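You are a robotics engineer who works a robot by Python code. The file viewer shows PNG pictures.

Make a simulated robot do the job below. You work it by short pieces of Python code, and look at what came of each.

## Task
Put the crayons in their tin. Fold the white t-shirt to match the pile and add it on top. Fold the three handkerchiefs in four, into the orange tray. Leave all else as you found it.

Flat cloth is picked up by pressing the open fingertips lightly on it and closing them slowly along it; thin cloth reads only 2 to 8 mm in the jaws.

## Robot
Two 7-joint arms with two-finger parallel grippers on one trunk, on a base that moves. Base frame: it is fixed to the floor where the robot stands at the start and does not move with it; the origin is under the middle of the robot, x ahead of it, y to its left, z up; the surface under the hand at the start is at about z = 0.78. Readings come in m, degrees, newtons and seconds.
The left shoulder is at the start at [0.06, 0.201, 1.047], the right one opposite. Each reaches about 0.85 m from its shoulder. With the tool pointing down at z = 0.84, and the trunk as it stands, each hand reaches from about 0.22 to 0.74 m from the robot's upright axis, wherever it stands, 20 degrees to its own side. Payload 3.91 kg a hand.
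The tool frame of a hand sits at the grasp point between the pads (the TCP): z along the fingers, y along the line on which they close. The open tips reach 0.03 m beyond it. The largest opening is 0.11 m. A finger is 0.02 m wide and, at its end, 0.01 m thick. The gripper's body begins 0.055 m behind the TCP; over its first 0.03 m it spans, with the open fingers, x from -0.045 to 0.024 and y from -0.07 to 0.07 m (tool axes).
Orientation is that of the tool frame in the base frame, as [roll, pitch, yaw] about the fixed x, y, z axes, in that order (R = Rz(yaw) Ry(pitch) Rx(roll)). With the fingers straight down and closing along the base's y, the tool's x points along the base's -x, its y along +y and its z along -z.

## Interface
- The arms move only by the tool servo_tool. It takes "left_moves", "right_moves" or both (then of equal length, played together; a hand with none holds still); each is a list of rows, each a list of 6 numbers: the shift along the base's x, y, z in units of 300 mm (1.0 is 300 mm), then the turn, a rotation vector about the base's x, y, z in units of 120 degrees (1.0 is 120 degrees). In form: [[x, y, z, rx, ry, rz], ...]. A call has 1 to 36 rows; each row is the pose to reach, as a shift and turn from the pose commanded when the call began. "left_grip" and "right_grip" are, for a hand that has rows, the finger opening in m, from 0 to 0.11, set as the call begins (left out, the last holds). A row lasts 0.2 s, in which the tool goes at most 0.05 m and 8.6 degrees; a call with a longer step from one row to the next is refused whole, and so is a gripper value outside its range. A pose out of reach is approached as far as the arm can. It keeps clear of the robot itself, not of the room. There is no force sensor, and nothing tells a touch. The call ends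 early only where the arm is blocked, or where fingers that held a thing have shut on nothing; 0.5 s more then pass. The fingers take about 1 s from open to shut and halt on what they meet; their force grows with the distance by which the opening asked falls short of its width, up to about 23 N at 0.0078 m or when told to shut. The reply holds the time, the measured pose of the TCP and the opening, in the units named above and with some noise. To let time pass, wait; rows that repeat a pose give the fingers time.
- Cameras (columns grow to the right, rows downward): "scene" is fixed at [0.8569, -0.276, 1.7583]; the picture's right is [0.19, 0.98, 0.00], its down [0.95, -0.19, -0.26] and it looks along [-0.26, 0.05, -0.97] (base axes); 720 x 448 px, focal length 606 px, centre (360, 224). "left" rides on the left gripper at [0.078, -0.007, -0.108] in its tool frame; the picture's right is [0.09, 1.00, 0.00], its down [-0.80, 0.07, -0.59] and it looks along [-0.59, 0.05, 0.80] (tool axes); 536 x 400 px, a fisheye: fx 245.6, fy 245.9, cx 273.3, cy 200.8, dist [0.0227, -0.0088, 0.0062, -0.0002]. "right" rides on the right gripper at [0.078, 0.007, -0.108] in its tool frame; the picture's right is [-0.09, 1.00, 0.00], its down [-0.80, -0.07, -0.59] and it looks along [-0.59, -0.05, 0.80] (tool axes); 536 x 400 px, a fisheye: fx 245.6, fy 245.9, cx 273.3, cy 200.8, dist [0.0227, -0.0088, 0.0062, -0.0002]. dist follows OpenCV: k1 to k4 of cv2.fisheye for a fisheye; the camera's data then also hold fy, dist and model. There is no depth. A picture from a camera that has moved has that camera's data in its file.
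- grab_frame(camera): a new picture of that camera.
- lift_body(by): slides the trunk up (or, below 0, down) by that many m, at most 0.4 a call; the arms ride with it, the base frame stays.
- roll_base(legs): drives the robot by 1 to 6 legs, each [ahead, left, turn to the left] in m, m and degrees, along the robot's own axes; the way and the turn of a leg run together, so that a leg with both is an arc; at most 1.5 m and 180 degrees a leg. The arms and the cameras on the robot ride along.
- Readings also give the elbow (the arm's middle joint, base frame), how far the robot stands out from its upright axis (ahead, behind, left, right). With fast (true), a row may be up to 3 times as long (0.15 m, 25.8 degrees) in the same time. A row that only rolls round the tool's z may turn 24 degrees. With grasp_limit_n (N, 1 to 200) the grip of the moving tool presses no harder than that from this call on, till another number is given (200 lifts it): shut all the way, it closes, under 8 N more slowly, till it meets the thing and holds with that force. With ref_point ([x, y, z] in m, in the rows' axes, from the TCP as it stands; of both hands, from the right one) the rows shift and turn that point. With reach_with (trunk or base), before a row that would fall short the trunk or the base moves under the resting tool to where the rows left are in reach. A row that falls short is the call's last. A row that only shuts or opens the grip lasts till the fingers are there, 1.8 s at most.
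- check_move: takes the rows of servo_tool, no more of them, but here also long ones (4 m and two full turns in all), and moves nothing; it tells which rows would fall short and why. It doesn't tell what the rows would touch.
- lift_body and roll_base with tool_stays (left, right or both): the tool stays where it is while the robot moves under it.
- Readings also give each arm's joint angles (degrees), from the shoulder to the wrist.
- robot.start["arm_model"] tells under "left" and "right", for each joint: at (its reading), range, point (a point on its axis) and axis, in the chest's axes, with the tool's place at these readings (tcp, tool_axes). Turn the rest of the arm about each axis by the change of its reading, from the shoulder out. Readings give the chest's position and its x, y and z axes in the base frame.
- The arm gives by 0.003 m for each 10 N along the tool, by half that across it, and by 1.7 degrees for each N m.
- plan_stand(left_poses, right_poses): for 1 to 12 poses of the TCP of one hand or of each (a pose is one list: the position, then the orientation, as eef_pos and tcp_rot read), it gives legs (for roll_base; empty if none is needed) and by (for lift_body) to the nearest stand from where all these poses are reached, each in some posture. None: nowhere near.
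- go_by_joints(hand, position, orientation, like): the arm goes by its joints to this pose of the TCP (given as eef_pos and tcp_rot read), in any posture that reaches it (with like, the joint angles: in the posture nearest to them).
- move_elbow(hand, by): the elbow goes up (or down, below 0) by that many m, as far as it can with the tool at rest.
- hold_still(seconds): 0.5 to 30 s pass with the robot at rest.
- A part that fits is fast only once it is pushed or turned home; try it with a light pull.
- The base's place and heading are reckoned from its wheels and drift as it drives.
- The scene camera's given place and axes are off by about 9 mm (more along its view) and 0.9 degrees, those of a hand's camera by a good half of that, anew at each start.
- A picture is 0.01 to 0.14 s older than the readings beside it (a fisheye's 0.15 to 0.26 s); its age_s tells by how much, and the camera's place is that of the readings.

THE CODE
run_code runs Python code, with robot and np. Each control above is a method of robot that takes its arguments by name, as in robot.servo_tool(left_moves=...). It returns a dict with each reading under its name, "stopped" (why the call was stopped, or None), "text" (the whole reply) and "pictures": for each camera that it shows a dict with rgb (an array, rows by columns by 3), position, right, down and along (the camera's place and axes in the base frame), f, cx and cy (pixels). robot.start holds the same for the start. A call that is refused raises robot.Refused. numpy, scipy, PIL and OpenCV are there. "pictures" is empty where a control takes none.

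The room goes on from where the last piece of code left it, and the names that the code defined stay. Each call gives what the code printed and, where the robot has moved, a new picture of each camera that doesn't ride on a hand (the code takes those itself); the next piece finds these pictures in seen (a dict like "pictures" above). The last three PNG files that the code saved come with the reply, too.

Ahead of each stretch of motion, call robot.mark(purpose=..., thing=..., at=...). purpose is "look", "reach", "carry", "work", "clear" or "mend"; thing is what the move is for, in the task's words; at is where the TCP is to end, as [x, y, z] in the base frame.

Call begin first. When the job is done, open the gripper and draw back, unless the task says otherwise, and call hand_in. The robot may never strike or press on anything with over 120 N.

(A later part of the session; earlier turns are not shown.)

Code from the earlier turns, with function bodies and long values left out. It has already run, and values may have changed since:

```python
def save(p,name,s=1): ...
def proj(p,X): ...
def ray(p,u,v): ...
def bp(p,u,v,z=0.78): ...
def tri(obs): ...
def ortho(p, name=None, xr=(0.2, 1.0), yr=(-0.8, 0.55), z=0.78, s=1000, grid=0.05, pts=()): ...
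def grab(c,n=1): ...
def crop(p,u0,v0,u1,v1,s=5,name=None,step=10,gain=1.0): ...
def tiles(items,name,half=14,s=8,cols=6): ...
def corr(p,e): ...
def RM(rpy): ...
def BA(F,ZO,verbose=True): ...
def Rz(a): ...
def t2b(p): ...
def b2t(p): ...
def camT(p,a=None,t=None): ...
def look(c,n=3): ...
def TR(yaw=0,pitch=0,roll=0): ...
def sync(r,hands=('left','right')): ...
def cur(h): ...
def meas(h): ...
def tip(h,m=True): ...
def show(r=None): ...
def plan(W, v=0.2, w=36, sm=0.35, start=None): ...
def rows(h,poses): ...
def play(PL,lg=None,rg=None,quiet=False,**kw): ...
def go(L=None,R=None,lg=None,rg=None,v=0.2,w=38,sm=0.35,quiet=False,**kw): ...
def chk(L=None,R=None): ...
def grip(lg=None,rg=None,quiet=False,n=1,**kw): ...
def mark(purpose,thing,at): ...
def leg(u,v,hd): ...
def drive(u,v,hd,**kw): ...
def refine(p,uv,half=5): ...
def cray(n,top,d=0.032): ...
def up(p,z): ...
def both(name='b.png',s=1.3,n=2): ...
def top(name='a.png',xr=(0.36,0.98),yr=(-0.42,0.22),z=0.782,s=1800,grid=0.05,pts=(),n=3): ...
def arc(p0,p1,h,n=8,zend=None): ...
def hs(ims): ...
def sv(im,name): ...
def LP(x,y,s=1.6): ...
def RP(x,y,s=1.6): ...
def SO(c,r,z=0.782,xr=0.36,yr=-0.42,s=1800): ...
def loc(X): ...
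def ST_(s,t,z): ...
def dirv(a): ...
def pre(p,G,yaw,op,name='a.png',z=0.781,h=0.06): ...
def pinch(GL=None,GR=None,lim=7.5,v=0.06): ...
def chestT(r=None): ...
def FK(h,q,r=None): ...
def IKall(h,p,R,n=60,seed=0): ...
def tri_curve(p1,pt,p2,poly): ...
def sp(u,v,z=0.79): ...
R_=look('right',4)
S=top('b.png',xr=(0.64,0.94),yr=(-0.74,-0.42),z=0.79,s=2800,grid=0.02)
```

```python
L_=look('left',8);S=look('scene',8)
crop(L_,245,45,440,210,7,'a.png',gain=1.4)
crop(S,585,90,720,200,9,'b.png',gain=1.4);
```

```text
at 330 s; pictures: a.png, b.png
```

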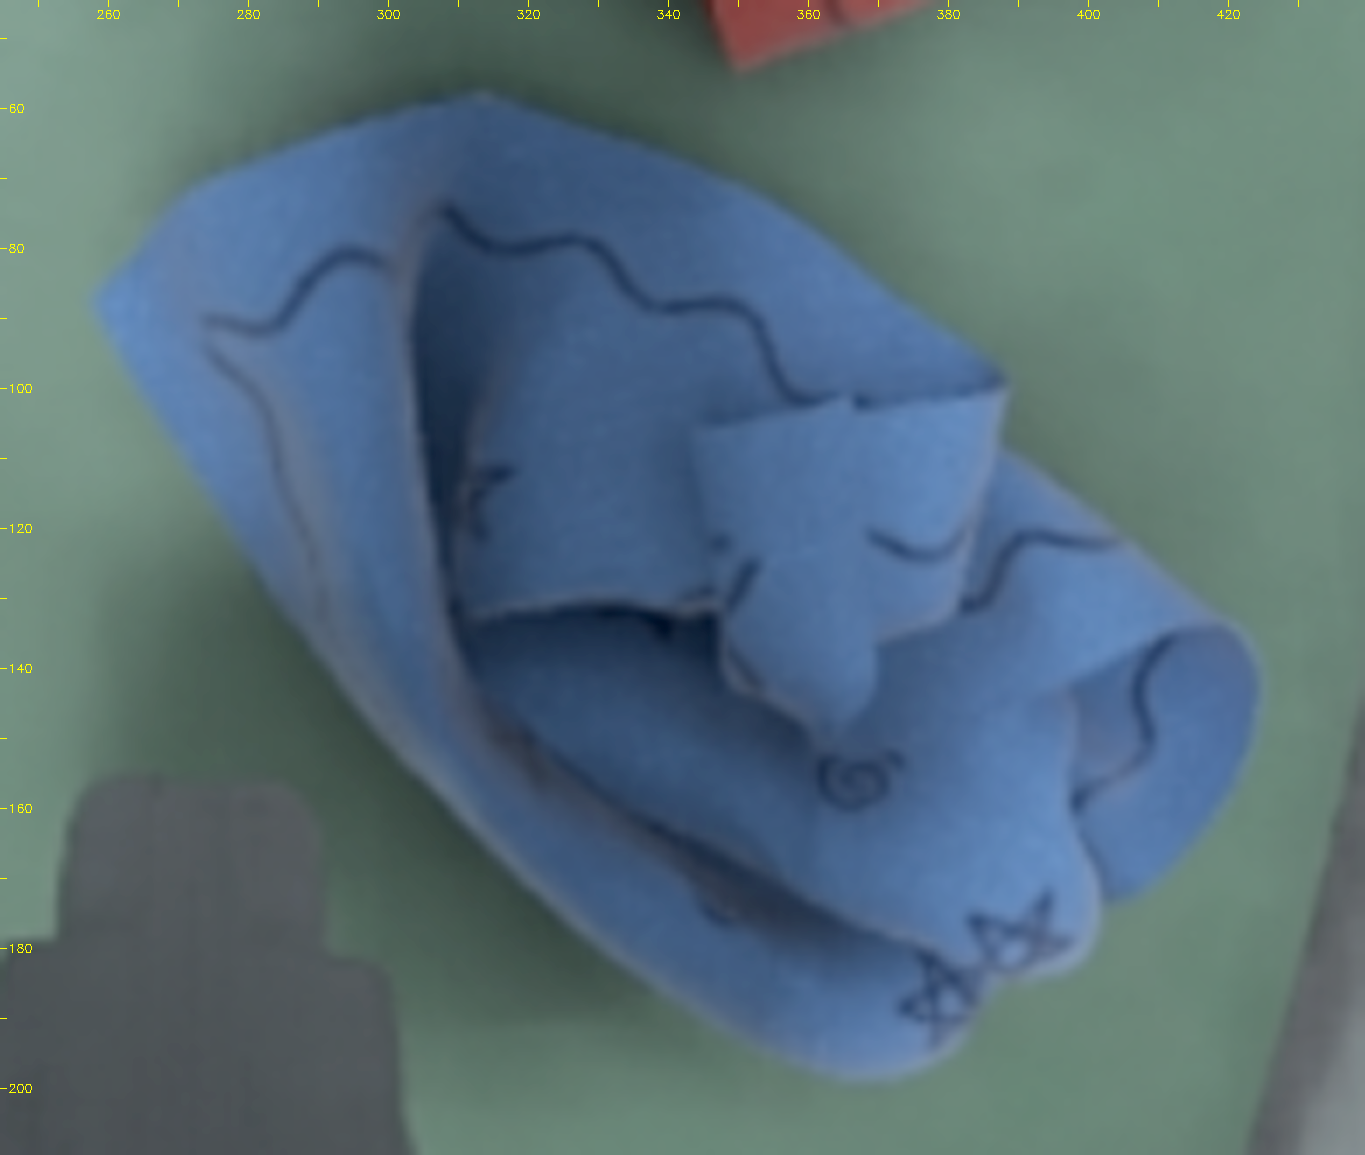

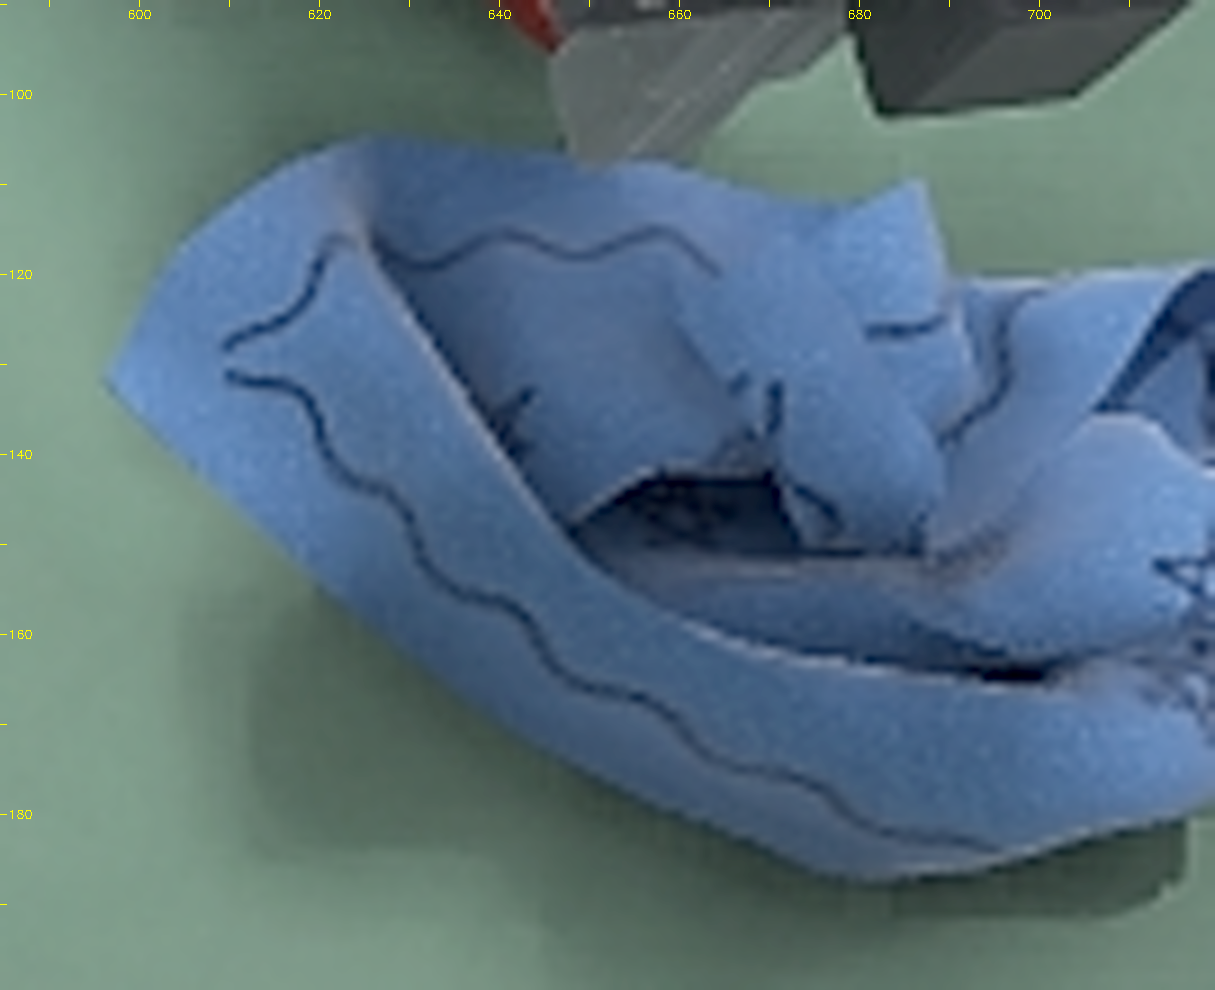

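```python
for n,a,b in[('apex',(596.5,131.5),(258,87.5)),('line end',(609.5,129.5),(273,92)),('near edge kink',(624,105),(313,58)),('line kink',(624,116.5),(304,77)),('edge 2',(604.5,116.5),(272,72)),
             ('top corner',(659,119),(344,106)),('top line end',(670.5,132),(352,125)),('edge loop',(686.5,110),(388,100)),('star',(641,137),(313,115))]:
    X,e=tri([(S,*a),(L_,*b)]);print(n,np.round(X,3),round(e[0],4))
far=[(596.5,131.5),(610,144),(625,160),(645,173),(665,183),(680,187)]
for pt in[(265,101),(275,118),(285,134)]: print('far edge',tri_curve(L_,pt,S,far))
```

```text
apex [0.545 0.165 0.78 ] 0.0006
line end [0.551 0.182 0.79 ] 0.0003
near edge kink [0.514 0.23  0.783] 0.0018
line kink [0.536 0.218 0.788] 0.0014
edge 2 [0.527 0.183 0.792] 0.001
top corner [0.565 0.257 0.817] 0.0016
top line end [0.591 0.269 0.81 ] 0.0008
edge loop [0.561 0.312 0.81 ] 0.0008
star [0.581 0.226 0.796] 0.0005
far edge (array([0.562, 0.172, 0.782]), np.float64(0.0001), array([605., 139.]))
far edge (array([0.585, 0.181, 0.782]), np.float64(0.0001), array([615., 149.]))
far edge (array([0.608, 0.192, 0.78 ]), np.float64(0.0001), array([625., 160.]))
at 330 s; pictures: none, as the robot has not moved
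```

```python
A=np.array([0.545,0.165,0.7792]);G=A+0.027*dirv(69)
mark('reach','blue handkerchief',G)
go(L=[((0.56,0.187,0.87),TR(-18)),(up(G,0.815),TR(-21))],R=[((0.66,-0.42,0.98),TR(15,15)),((0.63,-0.30,1.02),TR(30,35))],lg=0.036,rg=0.03,v=0.18,quiet=True)
L_=look('left',4);pre(L_,G,-21,0.036,'c.png',z=0.785,h=0.06)
r=pinch(GL=G)
L_=look('left',4);crop(L_,170,60,420,250,4,'a.png',gain=1.4);show()
```

```text
press [np.float64(2.5), np.float64(-0.2)] [array([0.5542, 0.1902, 0.7817]), array([ 0.6301, -0.3009,  1.0198])]
open 0.0023 0.0302
t 337.4 stopped None base [ 0.173 -0.146] -0.5 out [0.48, 0.29, 0.4, 0.5] chest z 1.046
  left tip [0.5549 0.1898 0.7817] err [ 0.4 -0.3  2.5] ypr [-20.8  -0.3  -0.3] open 0.0023 elb [0.43 0.15 1.3 ] q [2.5, 35.5, -26.8, 115.2, -7.5, 24.5, -37.3]
  right tip [ 0.6303 -0.3009  1.0199] err [ 0.3 -0.8 -0.1] ypr [29.9 34.8 -0. ] open 0.0302 elb [ 0.29 -0.57  1.3 ] q [64.0, 23.3, 87.1, 119.8, -54.0, 40.7, 18.1]
at 337 s; pictures: scene, c.png, a.png
```

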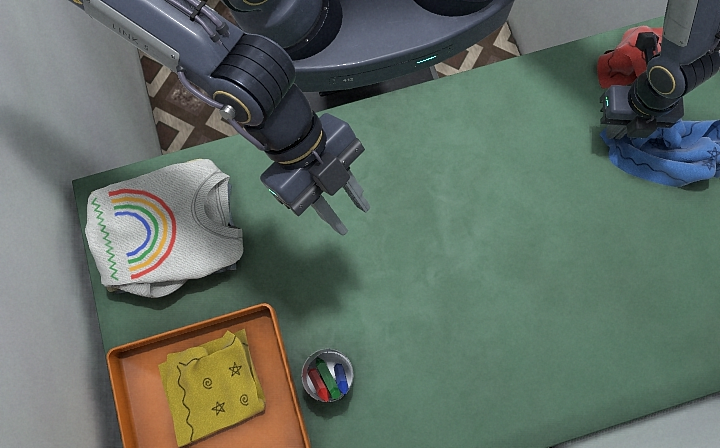

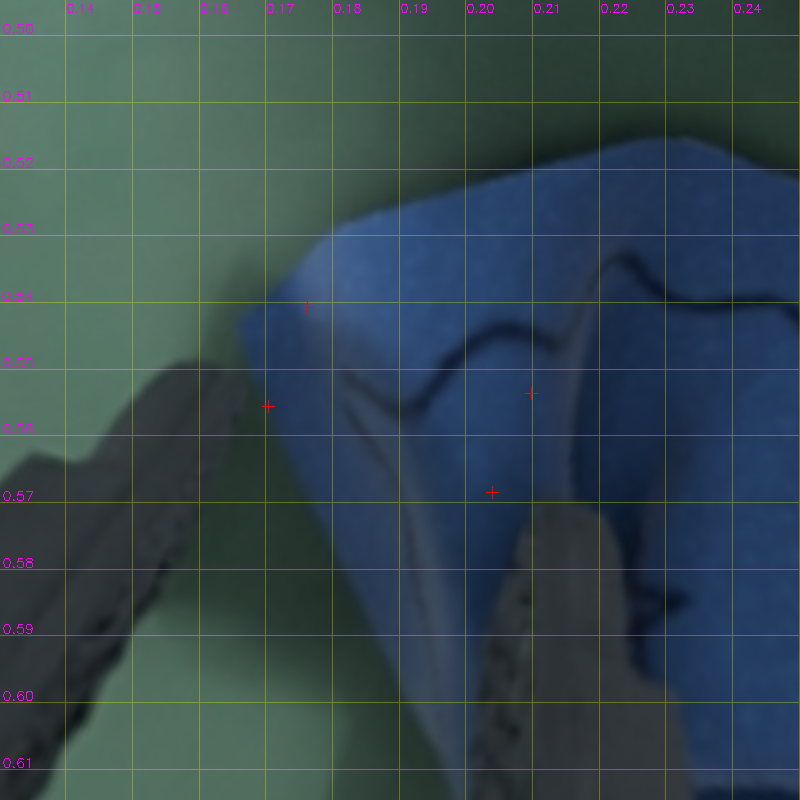

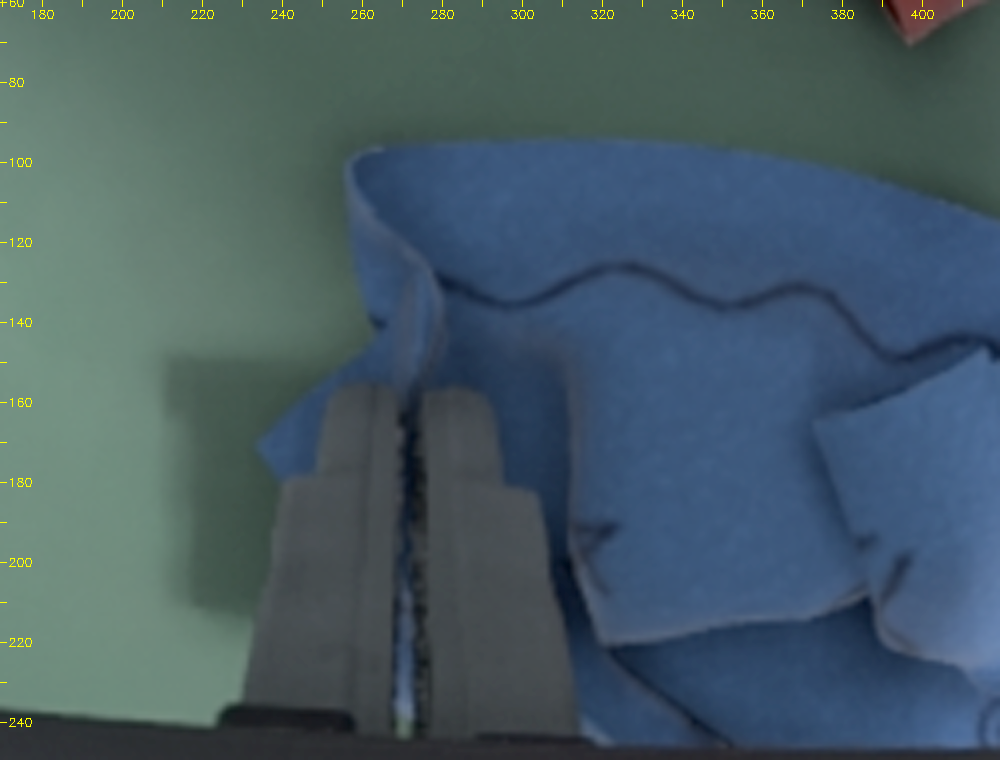

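```python
WL=[((0.57,0.19,0.93),TR(-20)),((0.62,0.12,1.12),TR(-15,0,-15)),((0.70,-0.05,1.22),TR(-10,0,-35))]
WR=[((0.63,-0.29,1.02),TR(33,38)),((0.635,-0.25,1.03),TR(42,50)),((0.64,-0.20,1.035),TR(50,62))]
c=chk(L=WL,R=WR)
if 'every row is in reach' in c['text']:
    mark('carry','blue handkerchief',(0.70,-0.05,1.22))
    go(L=WL,R=WR,v=0.17,grasp_limit_n=16)
    L_,R_=both('b.png',1.5,4);S=look('scene',6)
    crop(S,450,110,690,310,5,'a.png',gain=1.4)
```

```text
15 every row is in reach
t 342.3 stopped None base [ 0.173 -0.146] -0.5 out [0.59, 0.29, 0.29, 0.52] chest z 1.046
  left tip [ 0.6994 -0.0502  1.2199] err [-0.4 -0.1 -0.2] ypr [-10.4  -0.  -35.2] open 0.002 elb [0.42 0.09 1.33] q [-19.1, 35.5, -20.1, 40.9, 28.0, 108.6, 1.5]
  right tip [ 0.6399 -0.2008  1.0352] err [-0.  -0.9  0.2] ypr [49.7 62.   0.3] open 0.0302 elb [ 0.33 -0.58  1.27] q [56.2, 30.8, 75.6, 127.1, -72.1, 4.9, 18.0]
at 347 s; pictures: scene, b.png, a.png
```

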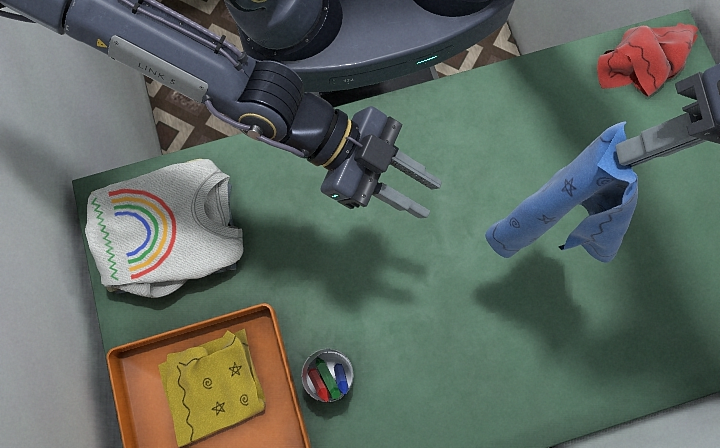

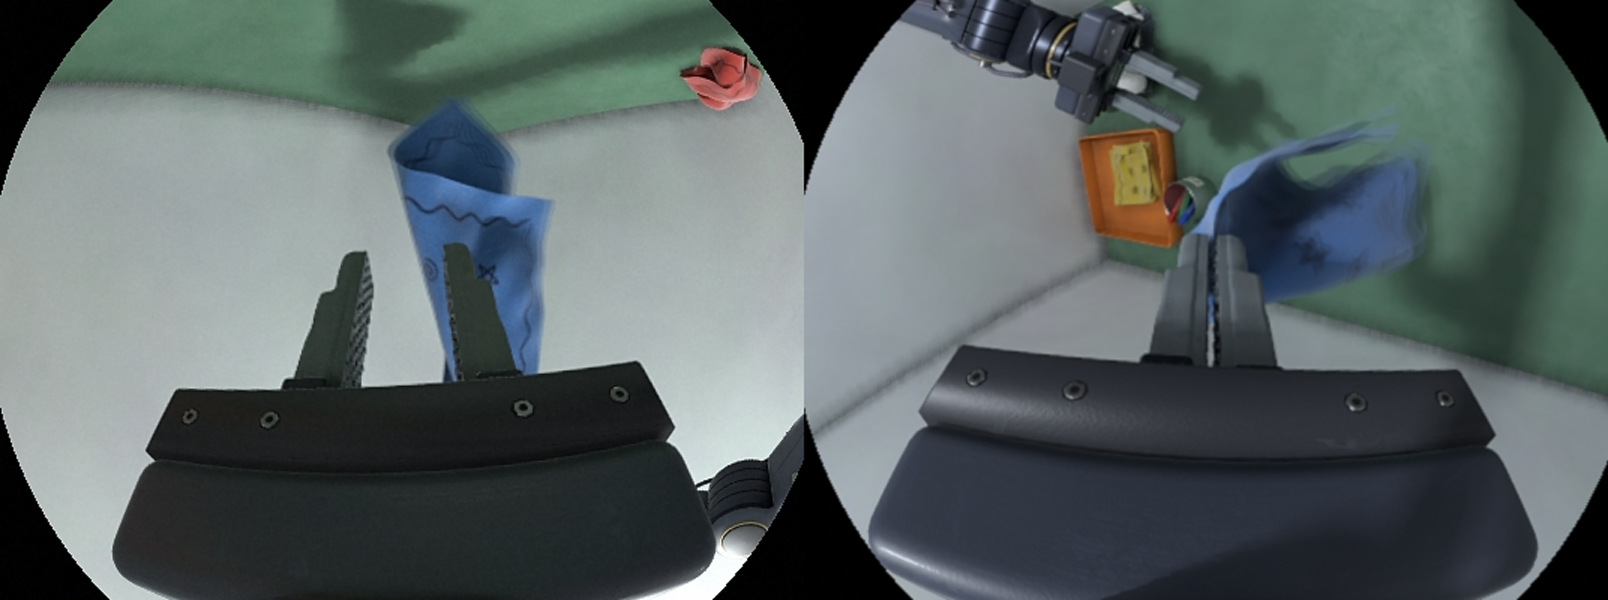

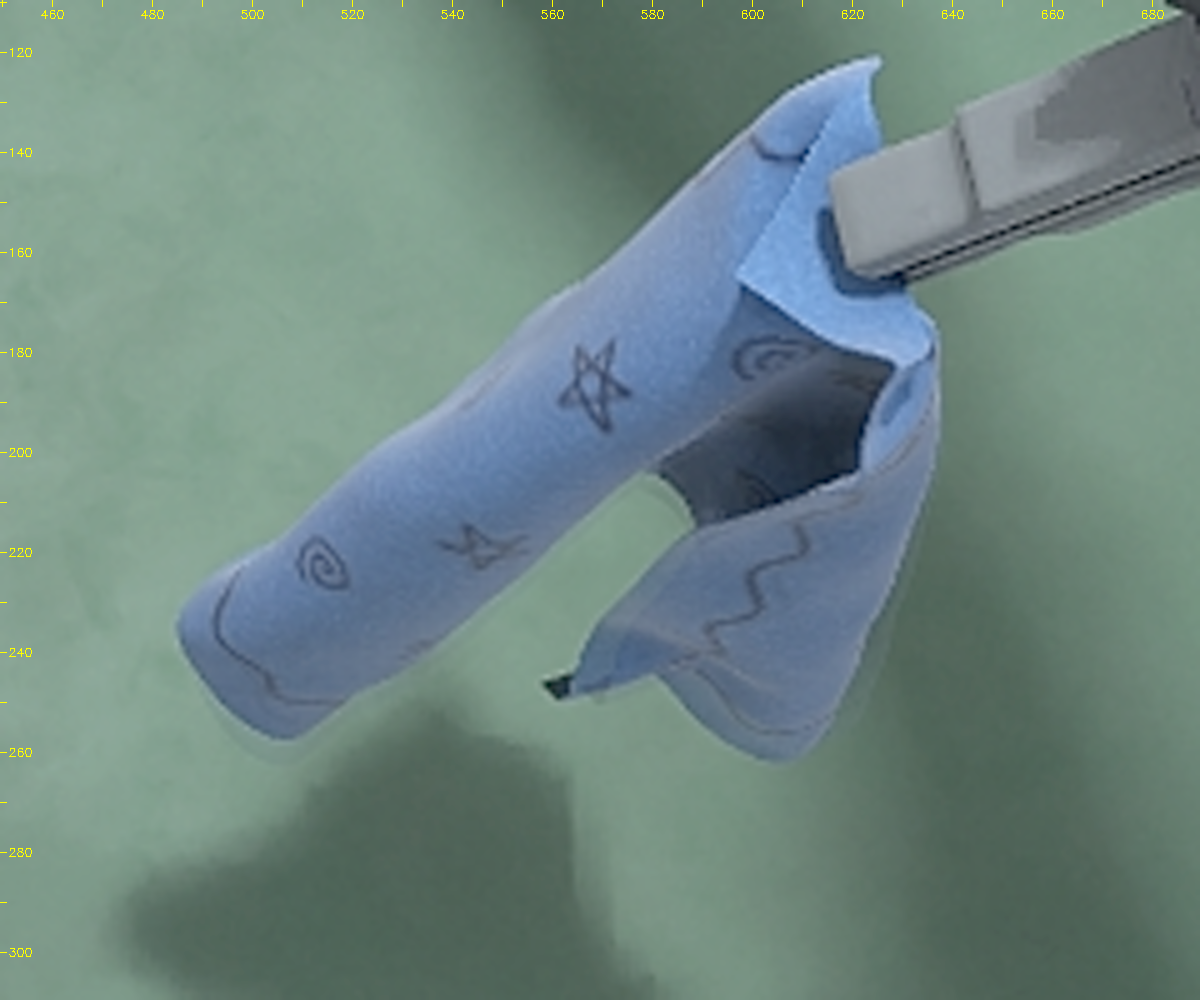

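```python
S=look('scene',3);R_=look('right',2);L_=look('left',2);S2=look('scene',1)
print(np.abs(S2['rgb'].astype(int)-S['rgb'])[200:270,480:640].mean())
crop(S,470,110,670,290,6,'a.png',gain=1.4)
sv(hs([crop(R_,245,55,385,260,4,gain=1.4),crop(L_,240,60,430,220,4,gain=1.6)]),'b.png')
```

```text
1.6716071428571428
at 347 s; pictures: a.png, b.png
```

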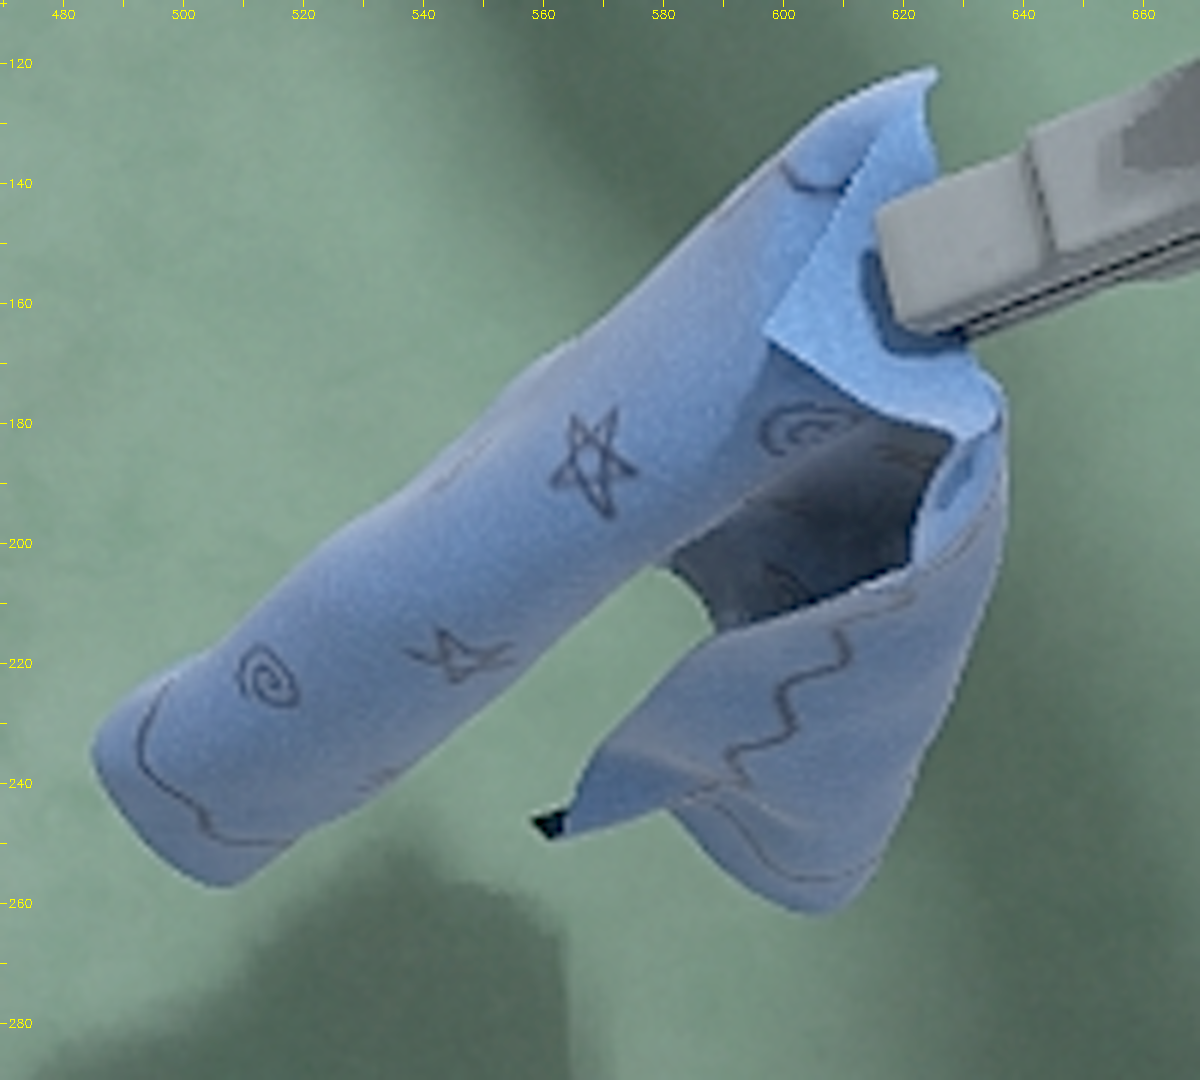

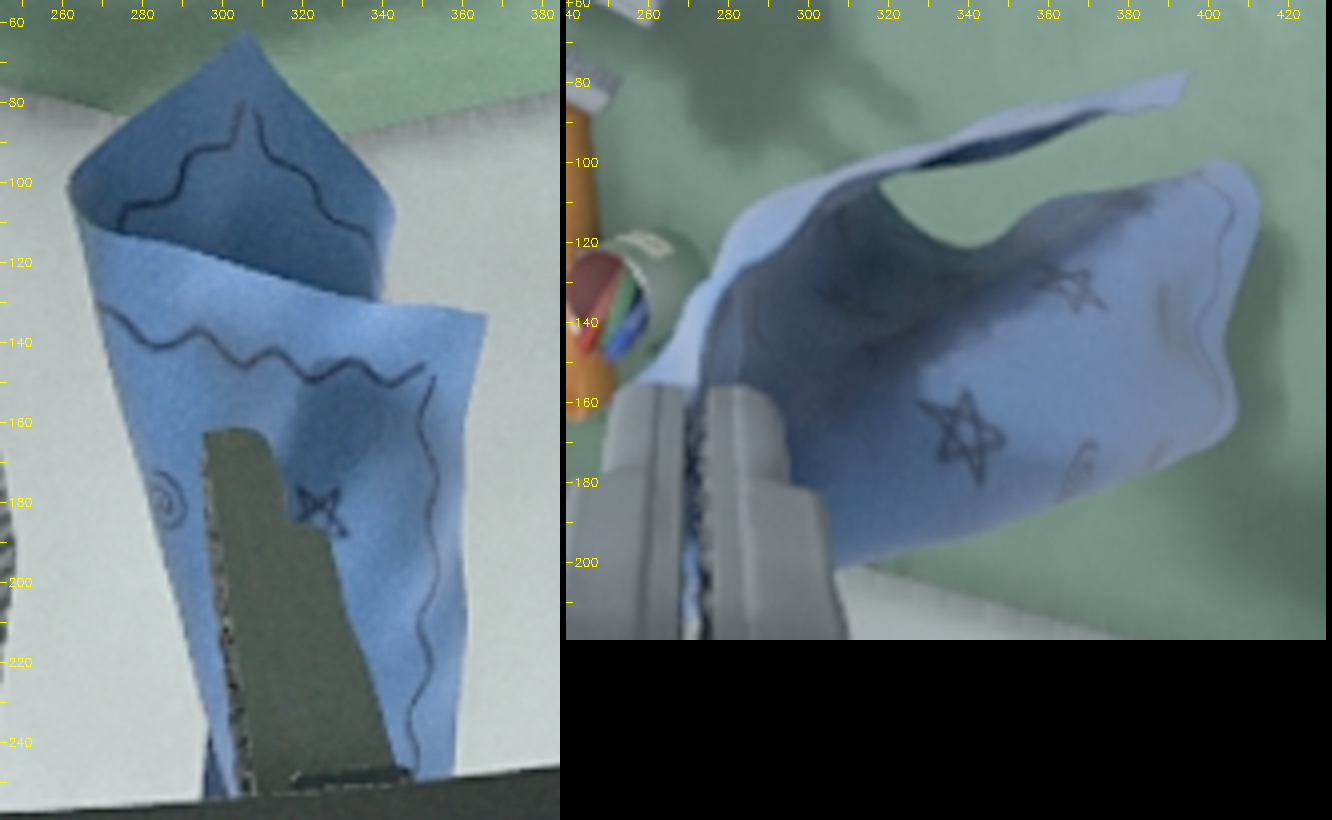

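```python
print('D',tri([(R_,366,133),(L_,395,77)]))
print('C',tri([(R_,306,62)]+[(L_,330,118)]))
print('loopD',tri([(S,505,257),(R_,262,101)]), tri([(S,485,236),(R_,275,115)]))
print('spiral',tri([(S,514,222),(R_,285.5,180)]))
print('backloop',tri([(R_,343,108),(L_,408,103)]))
for z in(0.96,0.98,1.0,1.02):
    print(z,'B',np.round(bp(S,558,246,z),3),'lineend',np.round(bp(S,587,241,z+0.015),3),'loop',np.round(bp(S,607,261,z-0.02),3),'edge',np.round(bp(S,570,234,z+0.02),3),np.round(bp(S,588,215,z+0.07),3))
```

```text
D (array([ 0.64760305, -0.01198865,  0.99628035]), [np.float64(6.173556288983775e-05), np.float64(6.173556288963585e-05)])
C (array([ 0.69731019, -0.11438903,  0.93217719]), [np.float64(0.03140782585310019), np.float64(0.031407825853100264)])
loopD (array([ 0.72843099, -0.11559417,  0.95397617]), [np.float64(0.0014862002268980431), np.float64(0.0014862002268980934)]) (array([ 0.69517999, -0.13664017,  0.97866147]), [np.float64(0.003919152782295809), np.float64(0.00391915278229582)])
spiral (array([ 0.70191364, -0.11705762,  1.04577842]), [np.float64(0.0013199547313349851), np.float64(0.0013199547313349723)])
backloop (array([0.68422716, 0.00315629, 0.95559404]), [np.float64(0.00022403857492554367), np.float64(0.00022403857492555378)])
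0.96 B [ 0.737 -0.044  0.96 ] lineend [ 0.743 -0.011  0.975] loop [0.774 0.02  0.94 ] edge [ 0.728 -0.031  0.98 ] [ 0.719 -0.021  1.03 ]
0.98 B [ 0.739 -0.052  0.98 ] lineend [ 0.745 -0.019  0.995] loop [0.775 0.011 0.96 ] edge [ 0.731 -0.039  1.   ] [ 0.722 -0.03   1.05 ]
1.0 B [ 0.741 -0.06   1.   ] lineend [ 0.748 -0.028  1.015] loop [0.777 0.002 0.98 ] edge [ 0.734 -0.047  1.02 ] [ 0.725 -0.039  1.07 ]
1.02 B [ 0.744 -0.068  1.02 ] lineend [ 0.75  -0.037  1.035] loop [ 0.778 -0.007  1.   ] edge [ 0.736 -0.056  1.04 ] [ 0.728 -0.048  1.09 ]
at 347 s; pictures: none, as the robot has not moved
```

```python
WL=[((0.692,-0.045,1.21),TR(-35,0,-12)),((0.685,-0.04,1.20),TR(-75,0,0))]
c=chk(L=WL)
if 'every row is in reach' in c['text']:
    mark('reach','second corner of the blue handkerchief',(0.69,-0.08,0.99))
    go(L=WL,v=0.1,w=28,sm=0.5)
    S=look('scene',1)
```

```text
11 left hand would fall short: row 4, 5, 6 (row 4: joint 6 at its end (1 is at the shoulder); short by 0.002 m and 6.0 degrees; another posture of the arm reaches the last pose; with reach_with the robot looks for a place from which the rows are in reach)
at 347 s; pictures: scene
```

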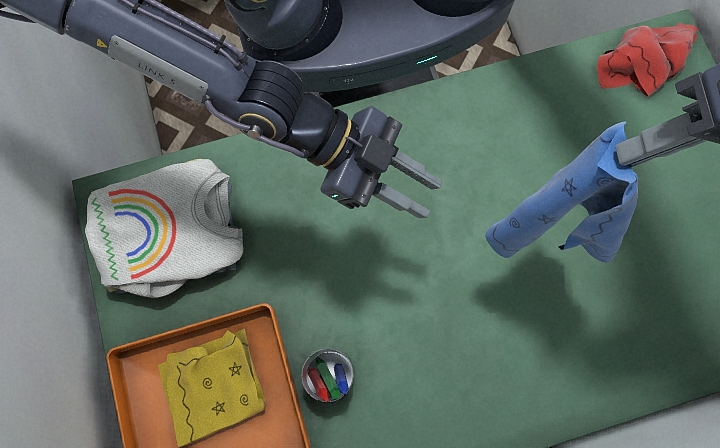

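```python
S=look('scene',3);R_=look('right',3);L_=look('left',2)
crop(S,440,110,680,300,6,'a.png',gain=1.4)
sv(hs([crop(R_,235,55,425,260,4,gain=1.4),crop(L_,200,40,400,220,4,gain=1.6)]),'b.png')
```

```text
at 347 s; pictures: a.png, b.png
```

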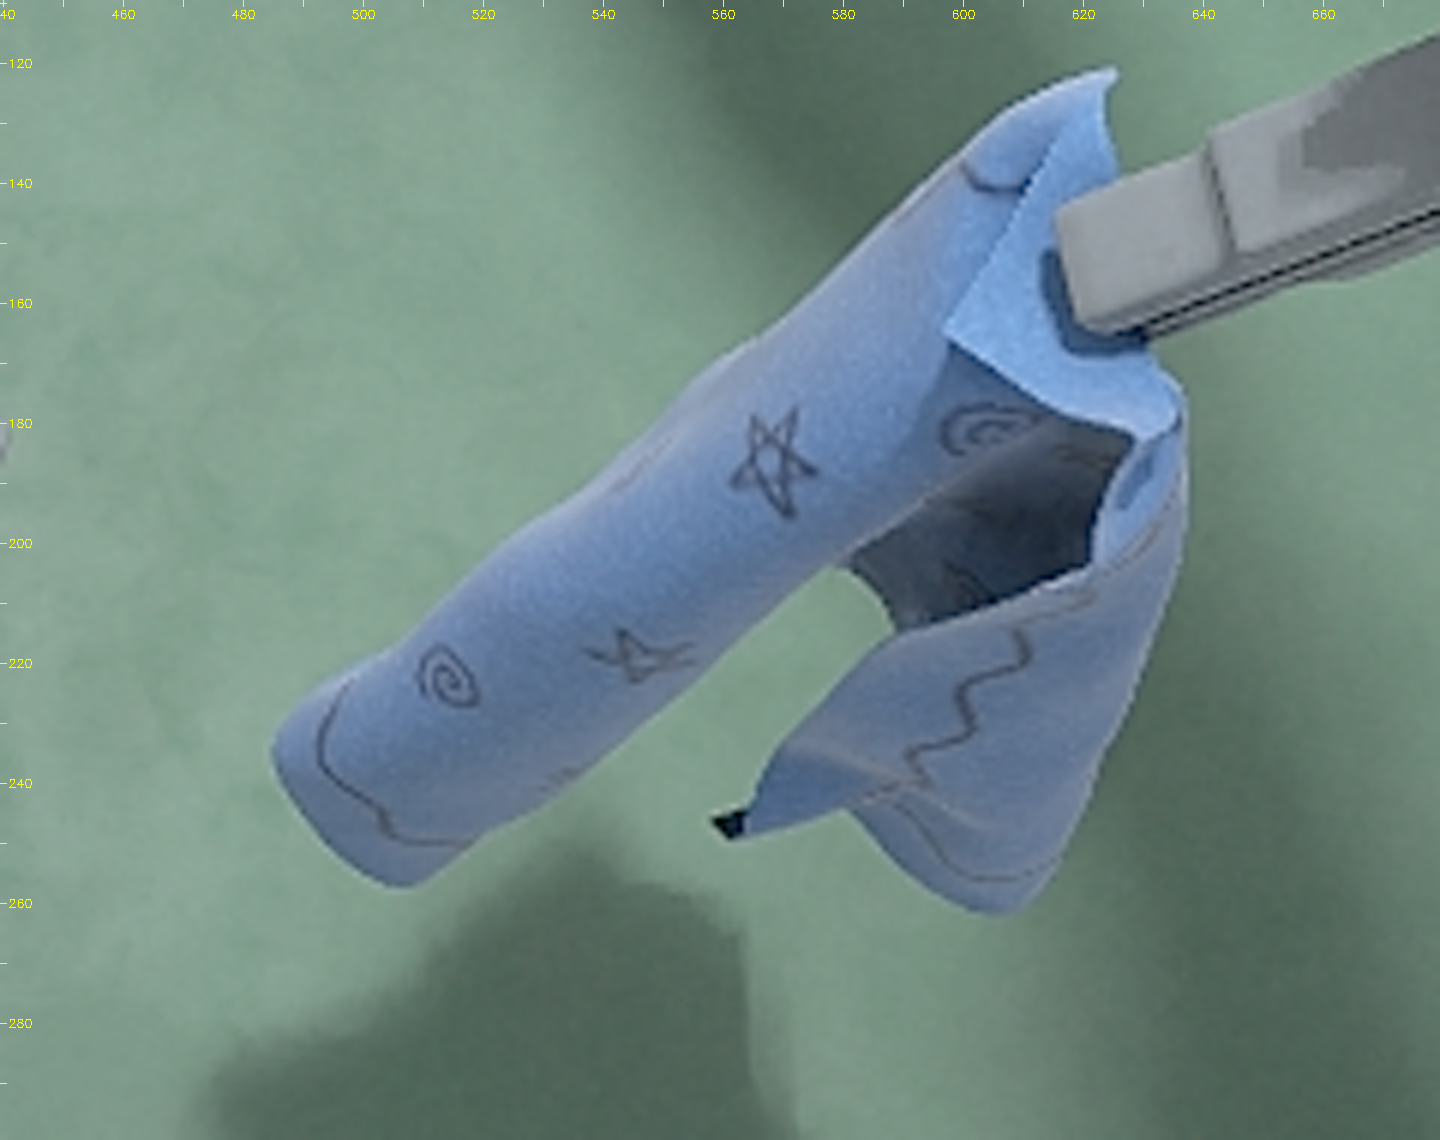

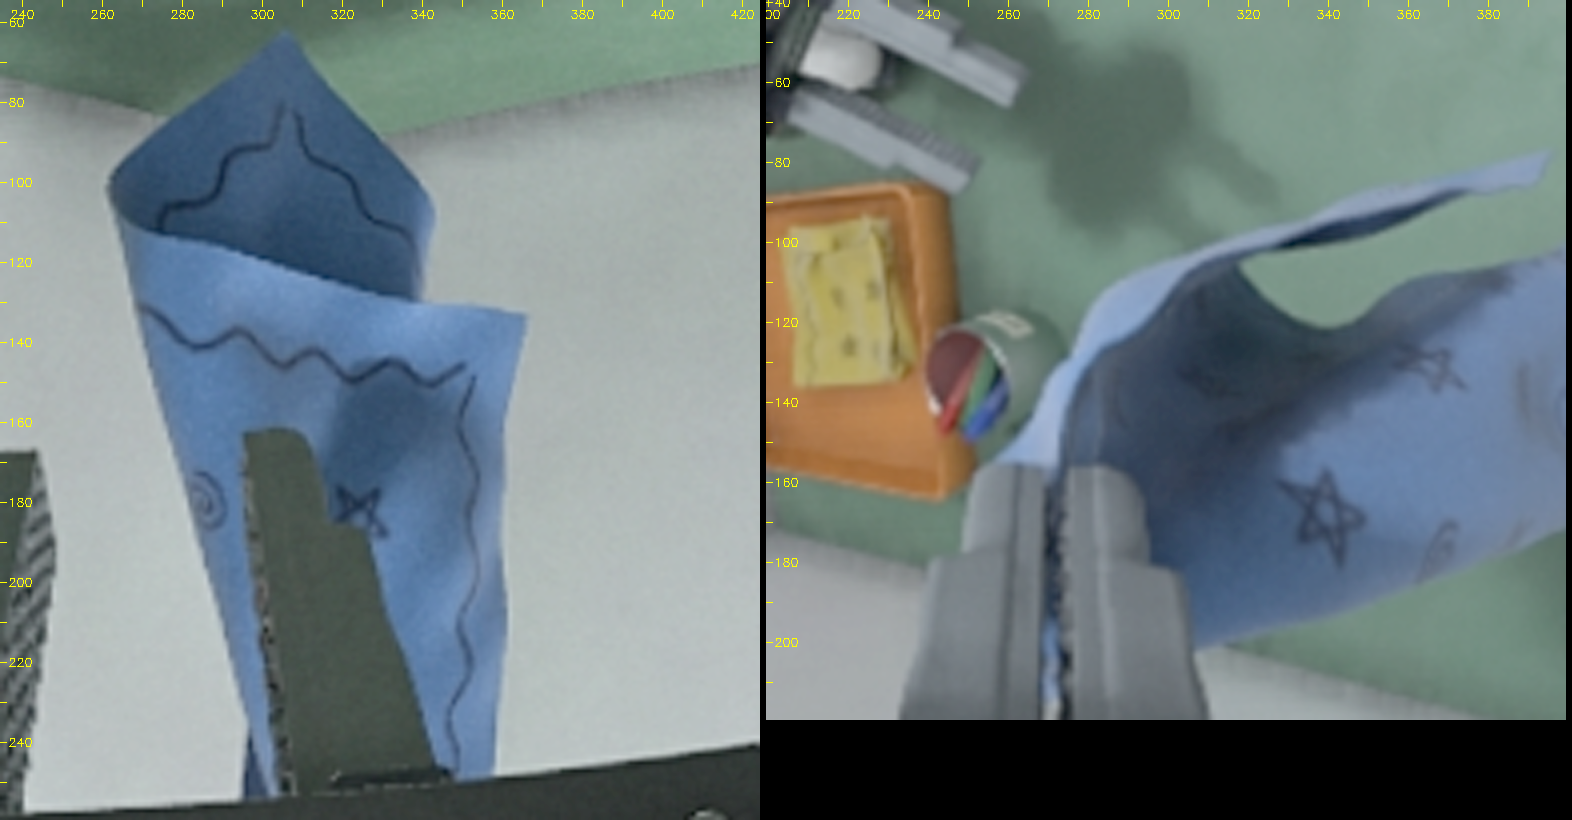

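```python
import io,contextlib
def ok(L=None,R=None):
    with contextlib.redirect_stdout(io.StringIO()): c=chk(L=L,R=R)
    return 'every row is in reach' in c['text']
for WL in([((0.68,-0.04,1.195),TR(-25,0,-12)),((0.675,-0.035,1.19),TR(-75,0,3))],
          [((0.67,-0.04,1.19),TR(-20,0,-15)),((0.665,-0.035,1.185),TR(-40,0,0)),((0.665,-0.035,1.185),TR(-75,0,3))],
          [((0.66,-0.04,1.18),TR(-15,0,-15)),((0.655,-0.035,1.175),TR(-35,0,0)),((0.655,-0.035,1.175),TR(-75,0,5))]):
    if ok(L=WL): break
else: WL=None
print(WL and WL[-1][0])
if WL:
    mark('reach','second corner of the blue handkerchief',(0.69,-0.08,0.98))
    go(L=WL,v=0.1,w=28,sm=0.5)
```

```text
(0.675, -0.035, 1.19)
t 351.0 stopped None base [ 0.173 -0.146] -0.5 out [0.56, 0.29, 0.3, 0.52] chest z 1.046
  left tip [ 0.6754 -0.0349  1.1899] err [ 0.5  0.2 -0.1] ypr [-74.9   0.1   2.8] open 0.002 elb [0.37 0.06 1.36] q [-35.4, 30.1, -17.0, 54.6, -12.2, 100.7, -56.4]
  right tip [ 0.64   -0.2011  1.0351] err [ 0.  -1.2  0.1] ypr [49.7 62.   0.3] open 0.0302 elb [ 0.33 -0.58  1.27] q [56.2, 30.9, 75.6, 127.1, -72.1, 4.9, 18.0]
at 351 s; pictures: scene
```

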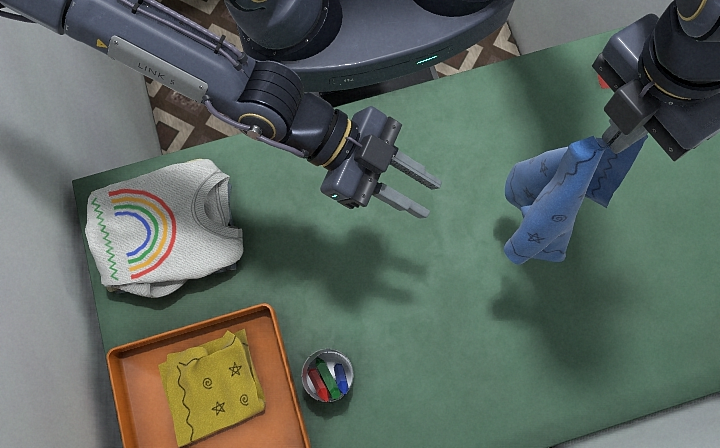

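```python
S=look('scene',3);R_=look('right',3);L_=look('left',2)
crop(S,440,90,680,280,6,'a.png',gain=1.4)
sv(hs([crop(R_,235,35,425,260,4,gain=1.4),crop(L_,200,40,400,220,4,gain=1.6)]),'b.png')
```

```text
at 352 s; pictures: a.png, b.png
```

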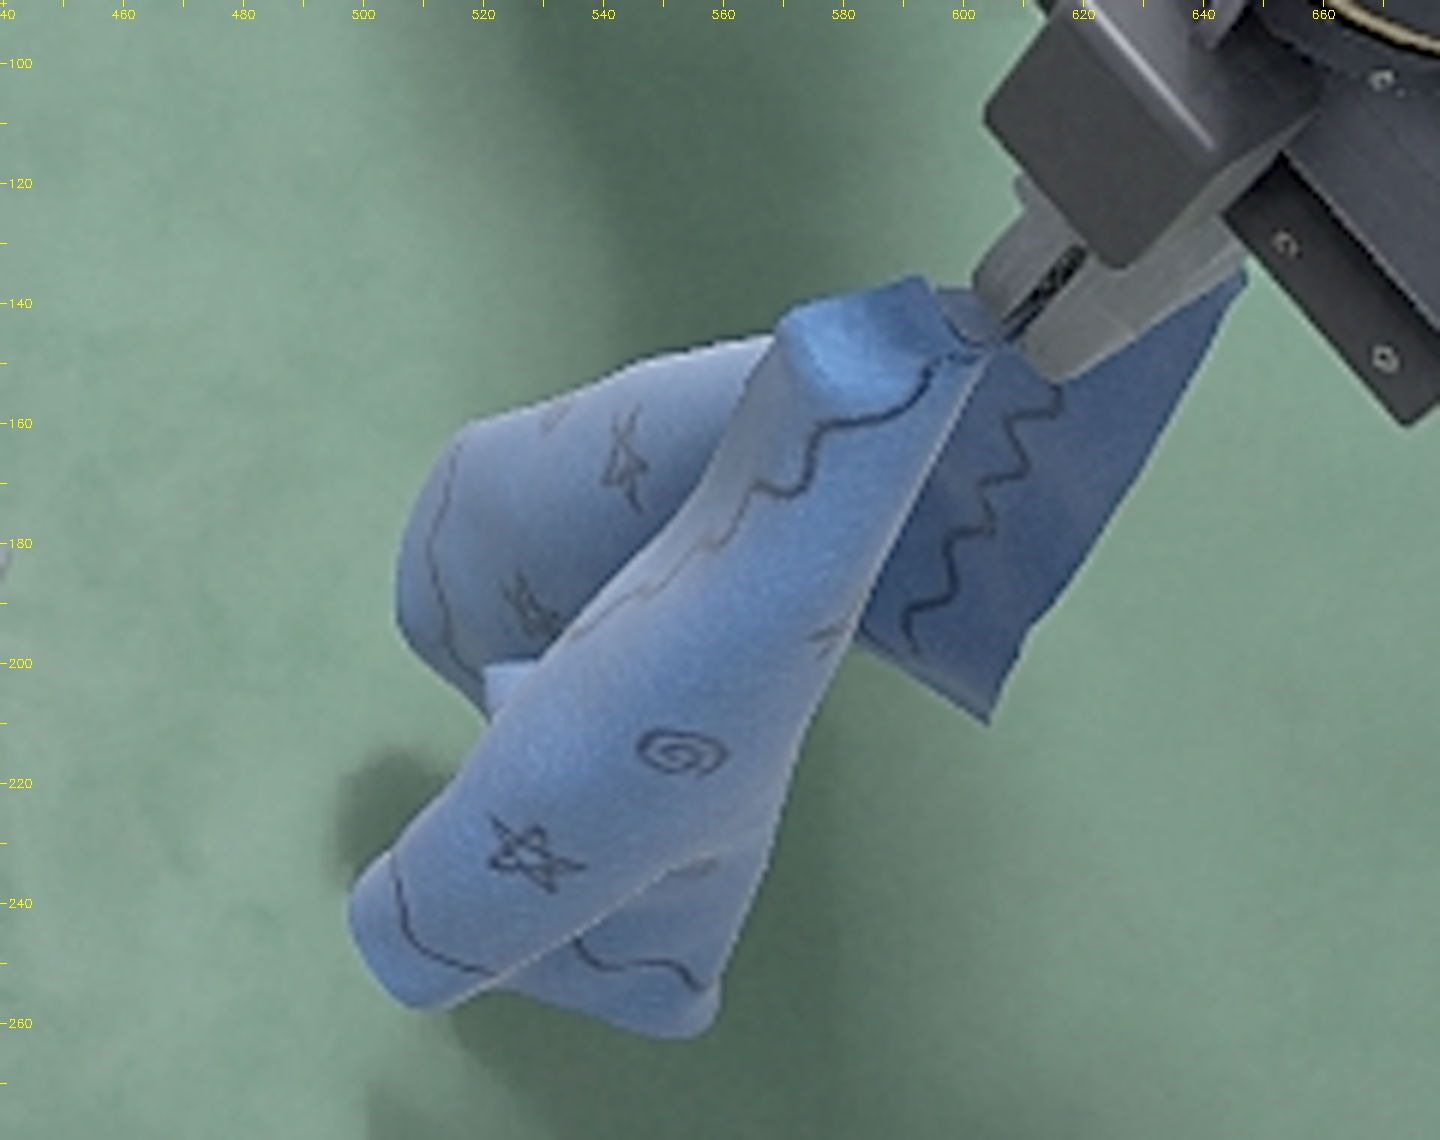

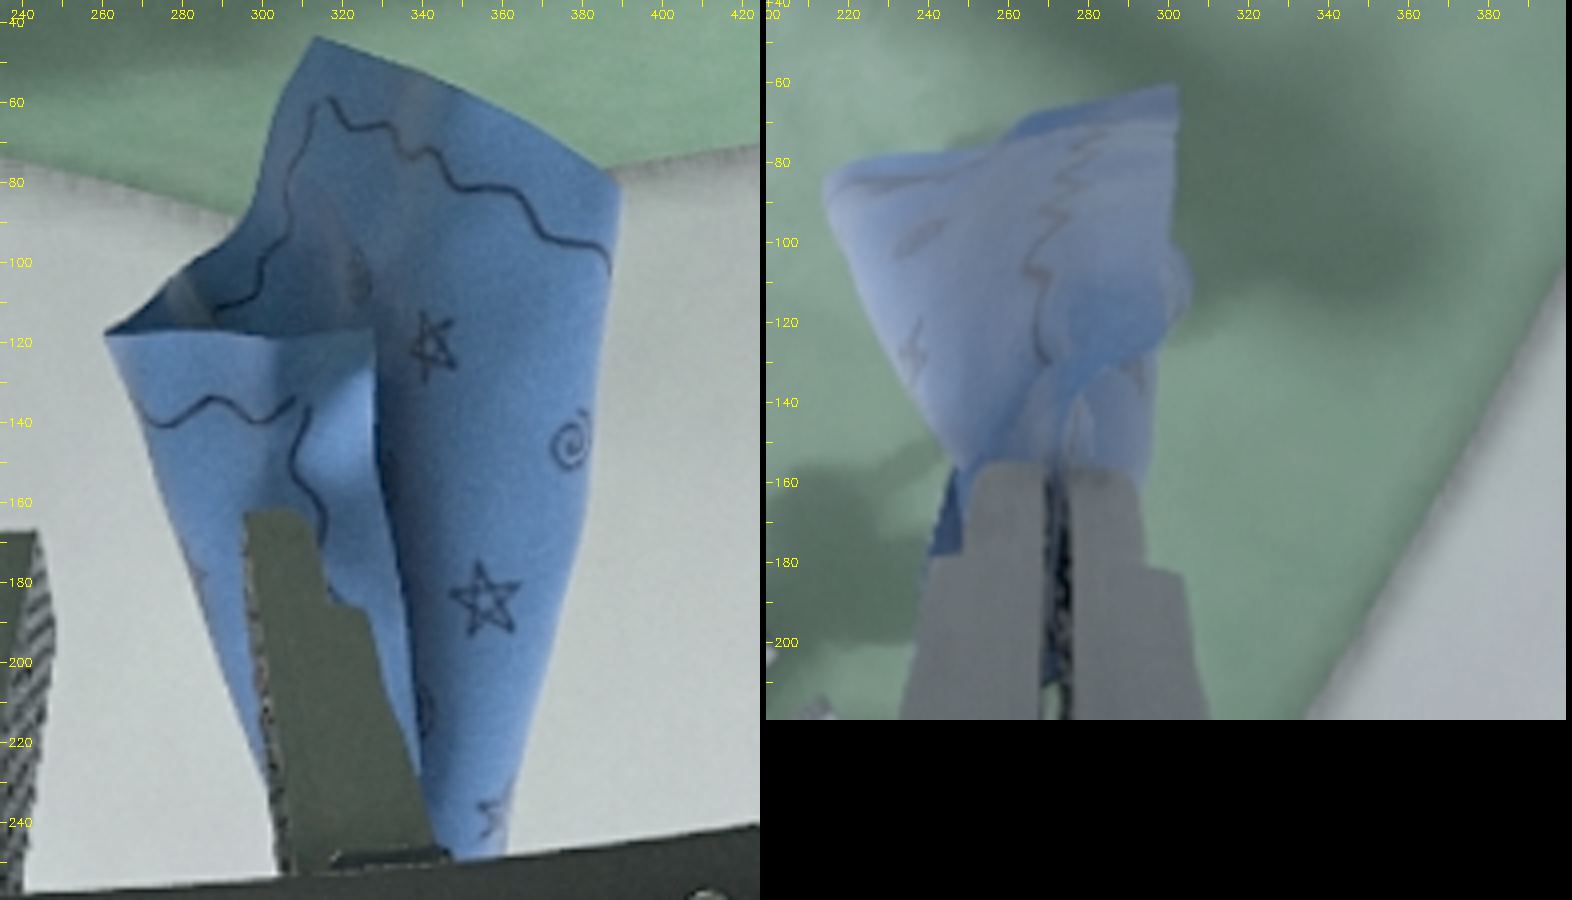

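```python
print('B',tri([(S,520.5,200.5),(R_,328,116)]))
print('loop',tri([(S,509,257.5),(R_,261,118)]),tri([(S,498,241),(R_,275,118)]))
print('star behind',tri([(S,543.5,167),(R_,355,185)]),tri([(S,528,191),(R_,343,120)]))
print('D loop',tri([(S,505.5,190),(R_,390,80)]),tri([(S,516,163),(R_,388,105)]))
for pt in[(328,140),(330,160),(334,185),(338,215)]:
    d=ray(R_,*pt);print(pt,[np.round(R_['position']+d*s,3) for s in(0.24,0.26,0.28)])
```

```text
B (array([ 0.665612  , -0.07724558,  0.97963572]), [np.float64(8.31755757505264e-05), np.float64(8.31755757504914e-05)])
loop (array([ 0.73266069, -0.11604851,  0.97335975]), [np.float64(0.0019726809208404123), np.float64(0.0019726809208405866)]) (array([ 0.70704086, -0.12284791,  0.97850925]), [np.float64(0.0033007941357303954), np.float64(0.003300794135730373)])
star behind (array([ 0.64794738, -0.06137758,  1.05718948]), [np.float64(0.0017901688460855772), np.float64(0.0017901688460857982)]) (array([ 0.65573041, -0.06355398,  0.98372782]), [np.float64(0.0013431522864432628), np.float64(0.001343152286443325)])
D loop (array([ 0.61518906, -0.06914008,  0.94126812]), [np.float64(0.022410504306516754), np.float64(0.022410504306516525)]) (array([ 0.60655515, -0.05913369,  0.97183893]), [np.float64(0.004955899406563229), np.float64(0.00495589940656329)])
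(328, 140) [array([ 0.651, -0.108,  1.009]), array([ 0.661, -0.091,  1.007]), array([ 0.67 , -0.073,  1.006])]
(330, 160) [array([ 0.651, -0.107,  1.028]), array([ 0.661, -0.09 ,  1.028]), array([ 0.67 , -0.072,  1.028])]
(334, 185) [array([ 0.648, -0.107,  1.053]), array([ 0.658, -0.09 ,  1.055]), array([ 0.667, -0.072,  1.057])]
(338, 215) [array([ 0.643, -0.11 ,  1.081]), array([ 0.653, -0.093,  1.086]), array([ 0.662, -0.076,  1.09 ])]
at 352 s; pictures: none, as the robot has not moved
```

```python
WR=[((0.665,-0.21,1.03),TR(62,62)),((0.70,-0.205,1.025),TR(78,62))]
for WL in([((0.675,-0.04,1.19),TR(-42,0,-5)),((0.675,-0.045,1.19),TR(-27,0,-28))],
          [((0.67,-0.04,1.185),TR(-36,0,-5)),((0.665,-0.045,1.18),TR(-25,0,-27))]):
    if ok(L=WL,R=WR): break
else: WL=None
print(WL and WL[-1][0])
if WL:
    go(L=WL,R=WR,v=0.1,w=28,sm=0.5)
```

```text
(0.675, -0.045, 1.19)
t 355.5 stopped None base [ 0.173 -0.146] -0.5 out [0.6, 0.29, 0.29, 0.54] chest z 1.0461
  left tip [ 0.6747 -0.0453  1.1898] err [-0.1 -0.2 -0.3] ypr [-27.1  -0.2 -28.4] open 0.002 elb [0.42 0.08 1.33] q [-22.0, 35.9, -19.8, 44.8, 19.4, 112.0, -14.3]
  right tip [ 0.7001 -0.2056  1.0252] err [ 0.2 -0.7  0.1] ypr [77.5 62.2  0.5] open 0.0302 elb [ 0.44 -0.62  1.05] q [50.0, 73.8, 93.5, 95.9, -50.5, 55.0, -41.0]
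at 356 s; pictures: scene
```

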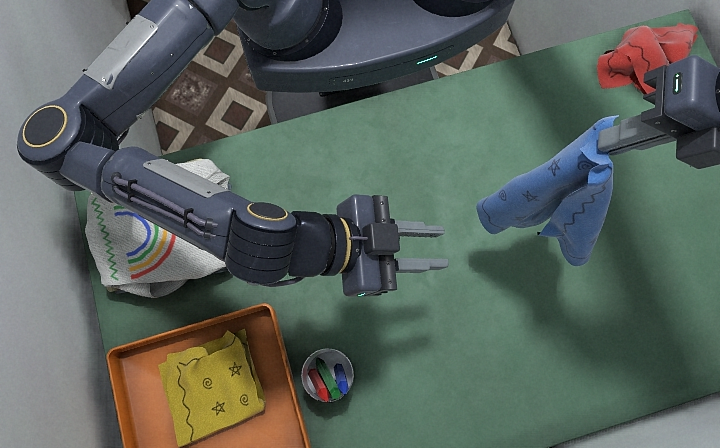

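```python
S=look('scene',3);R_=look('right',3);L_=look('left',2)
crop(S,440,90,680,280,6,'a.png',gain=1.4)
sv(hs([crop(R_,215,35,425,260,4,gain=1.4),crop(L_,240,40,420,220,4,gain=1.6)]),'b.png')
```

```text
at 357 s; pictures: a.png, b.png
```

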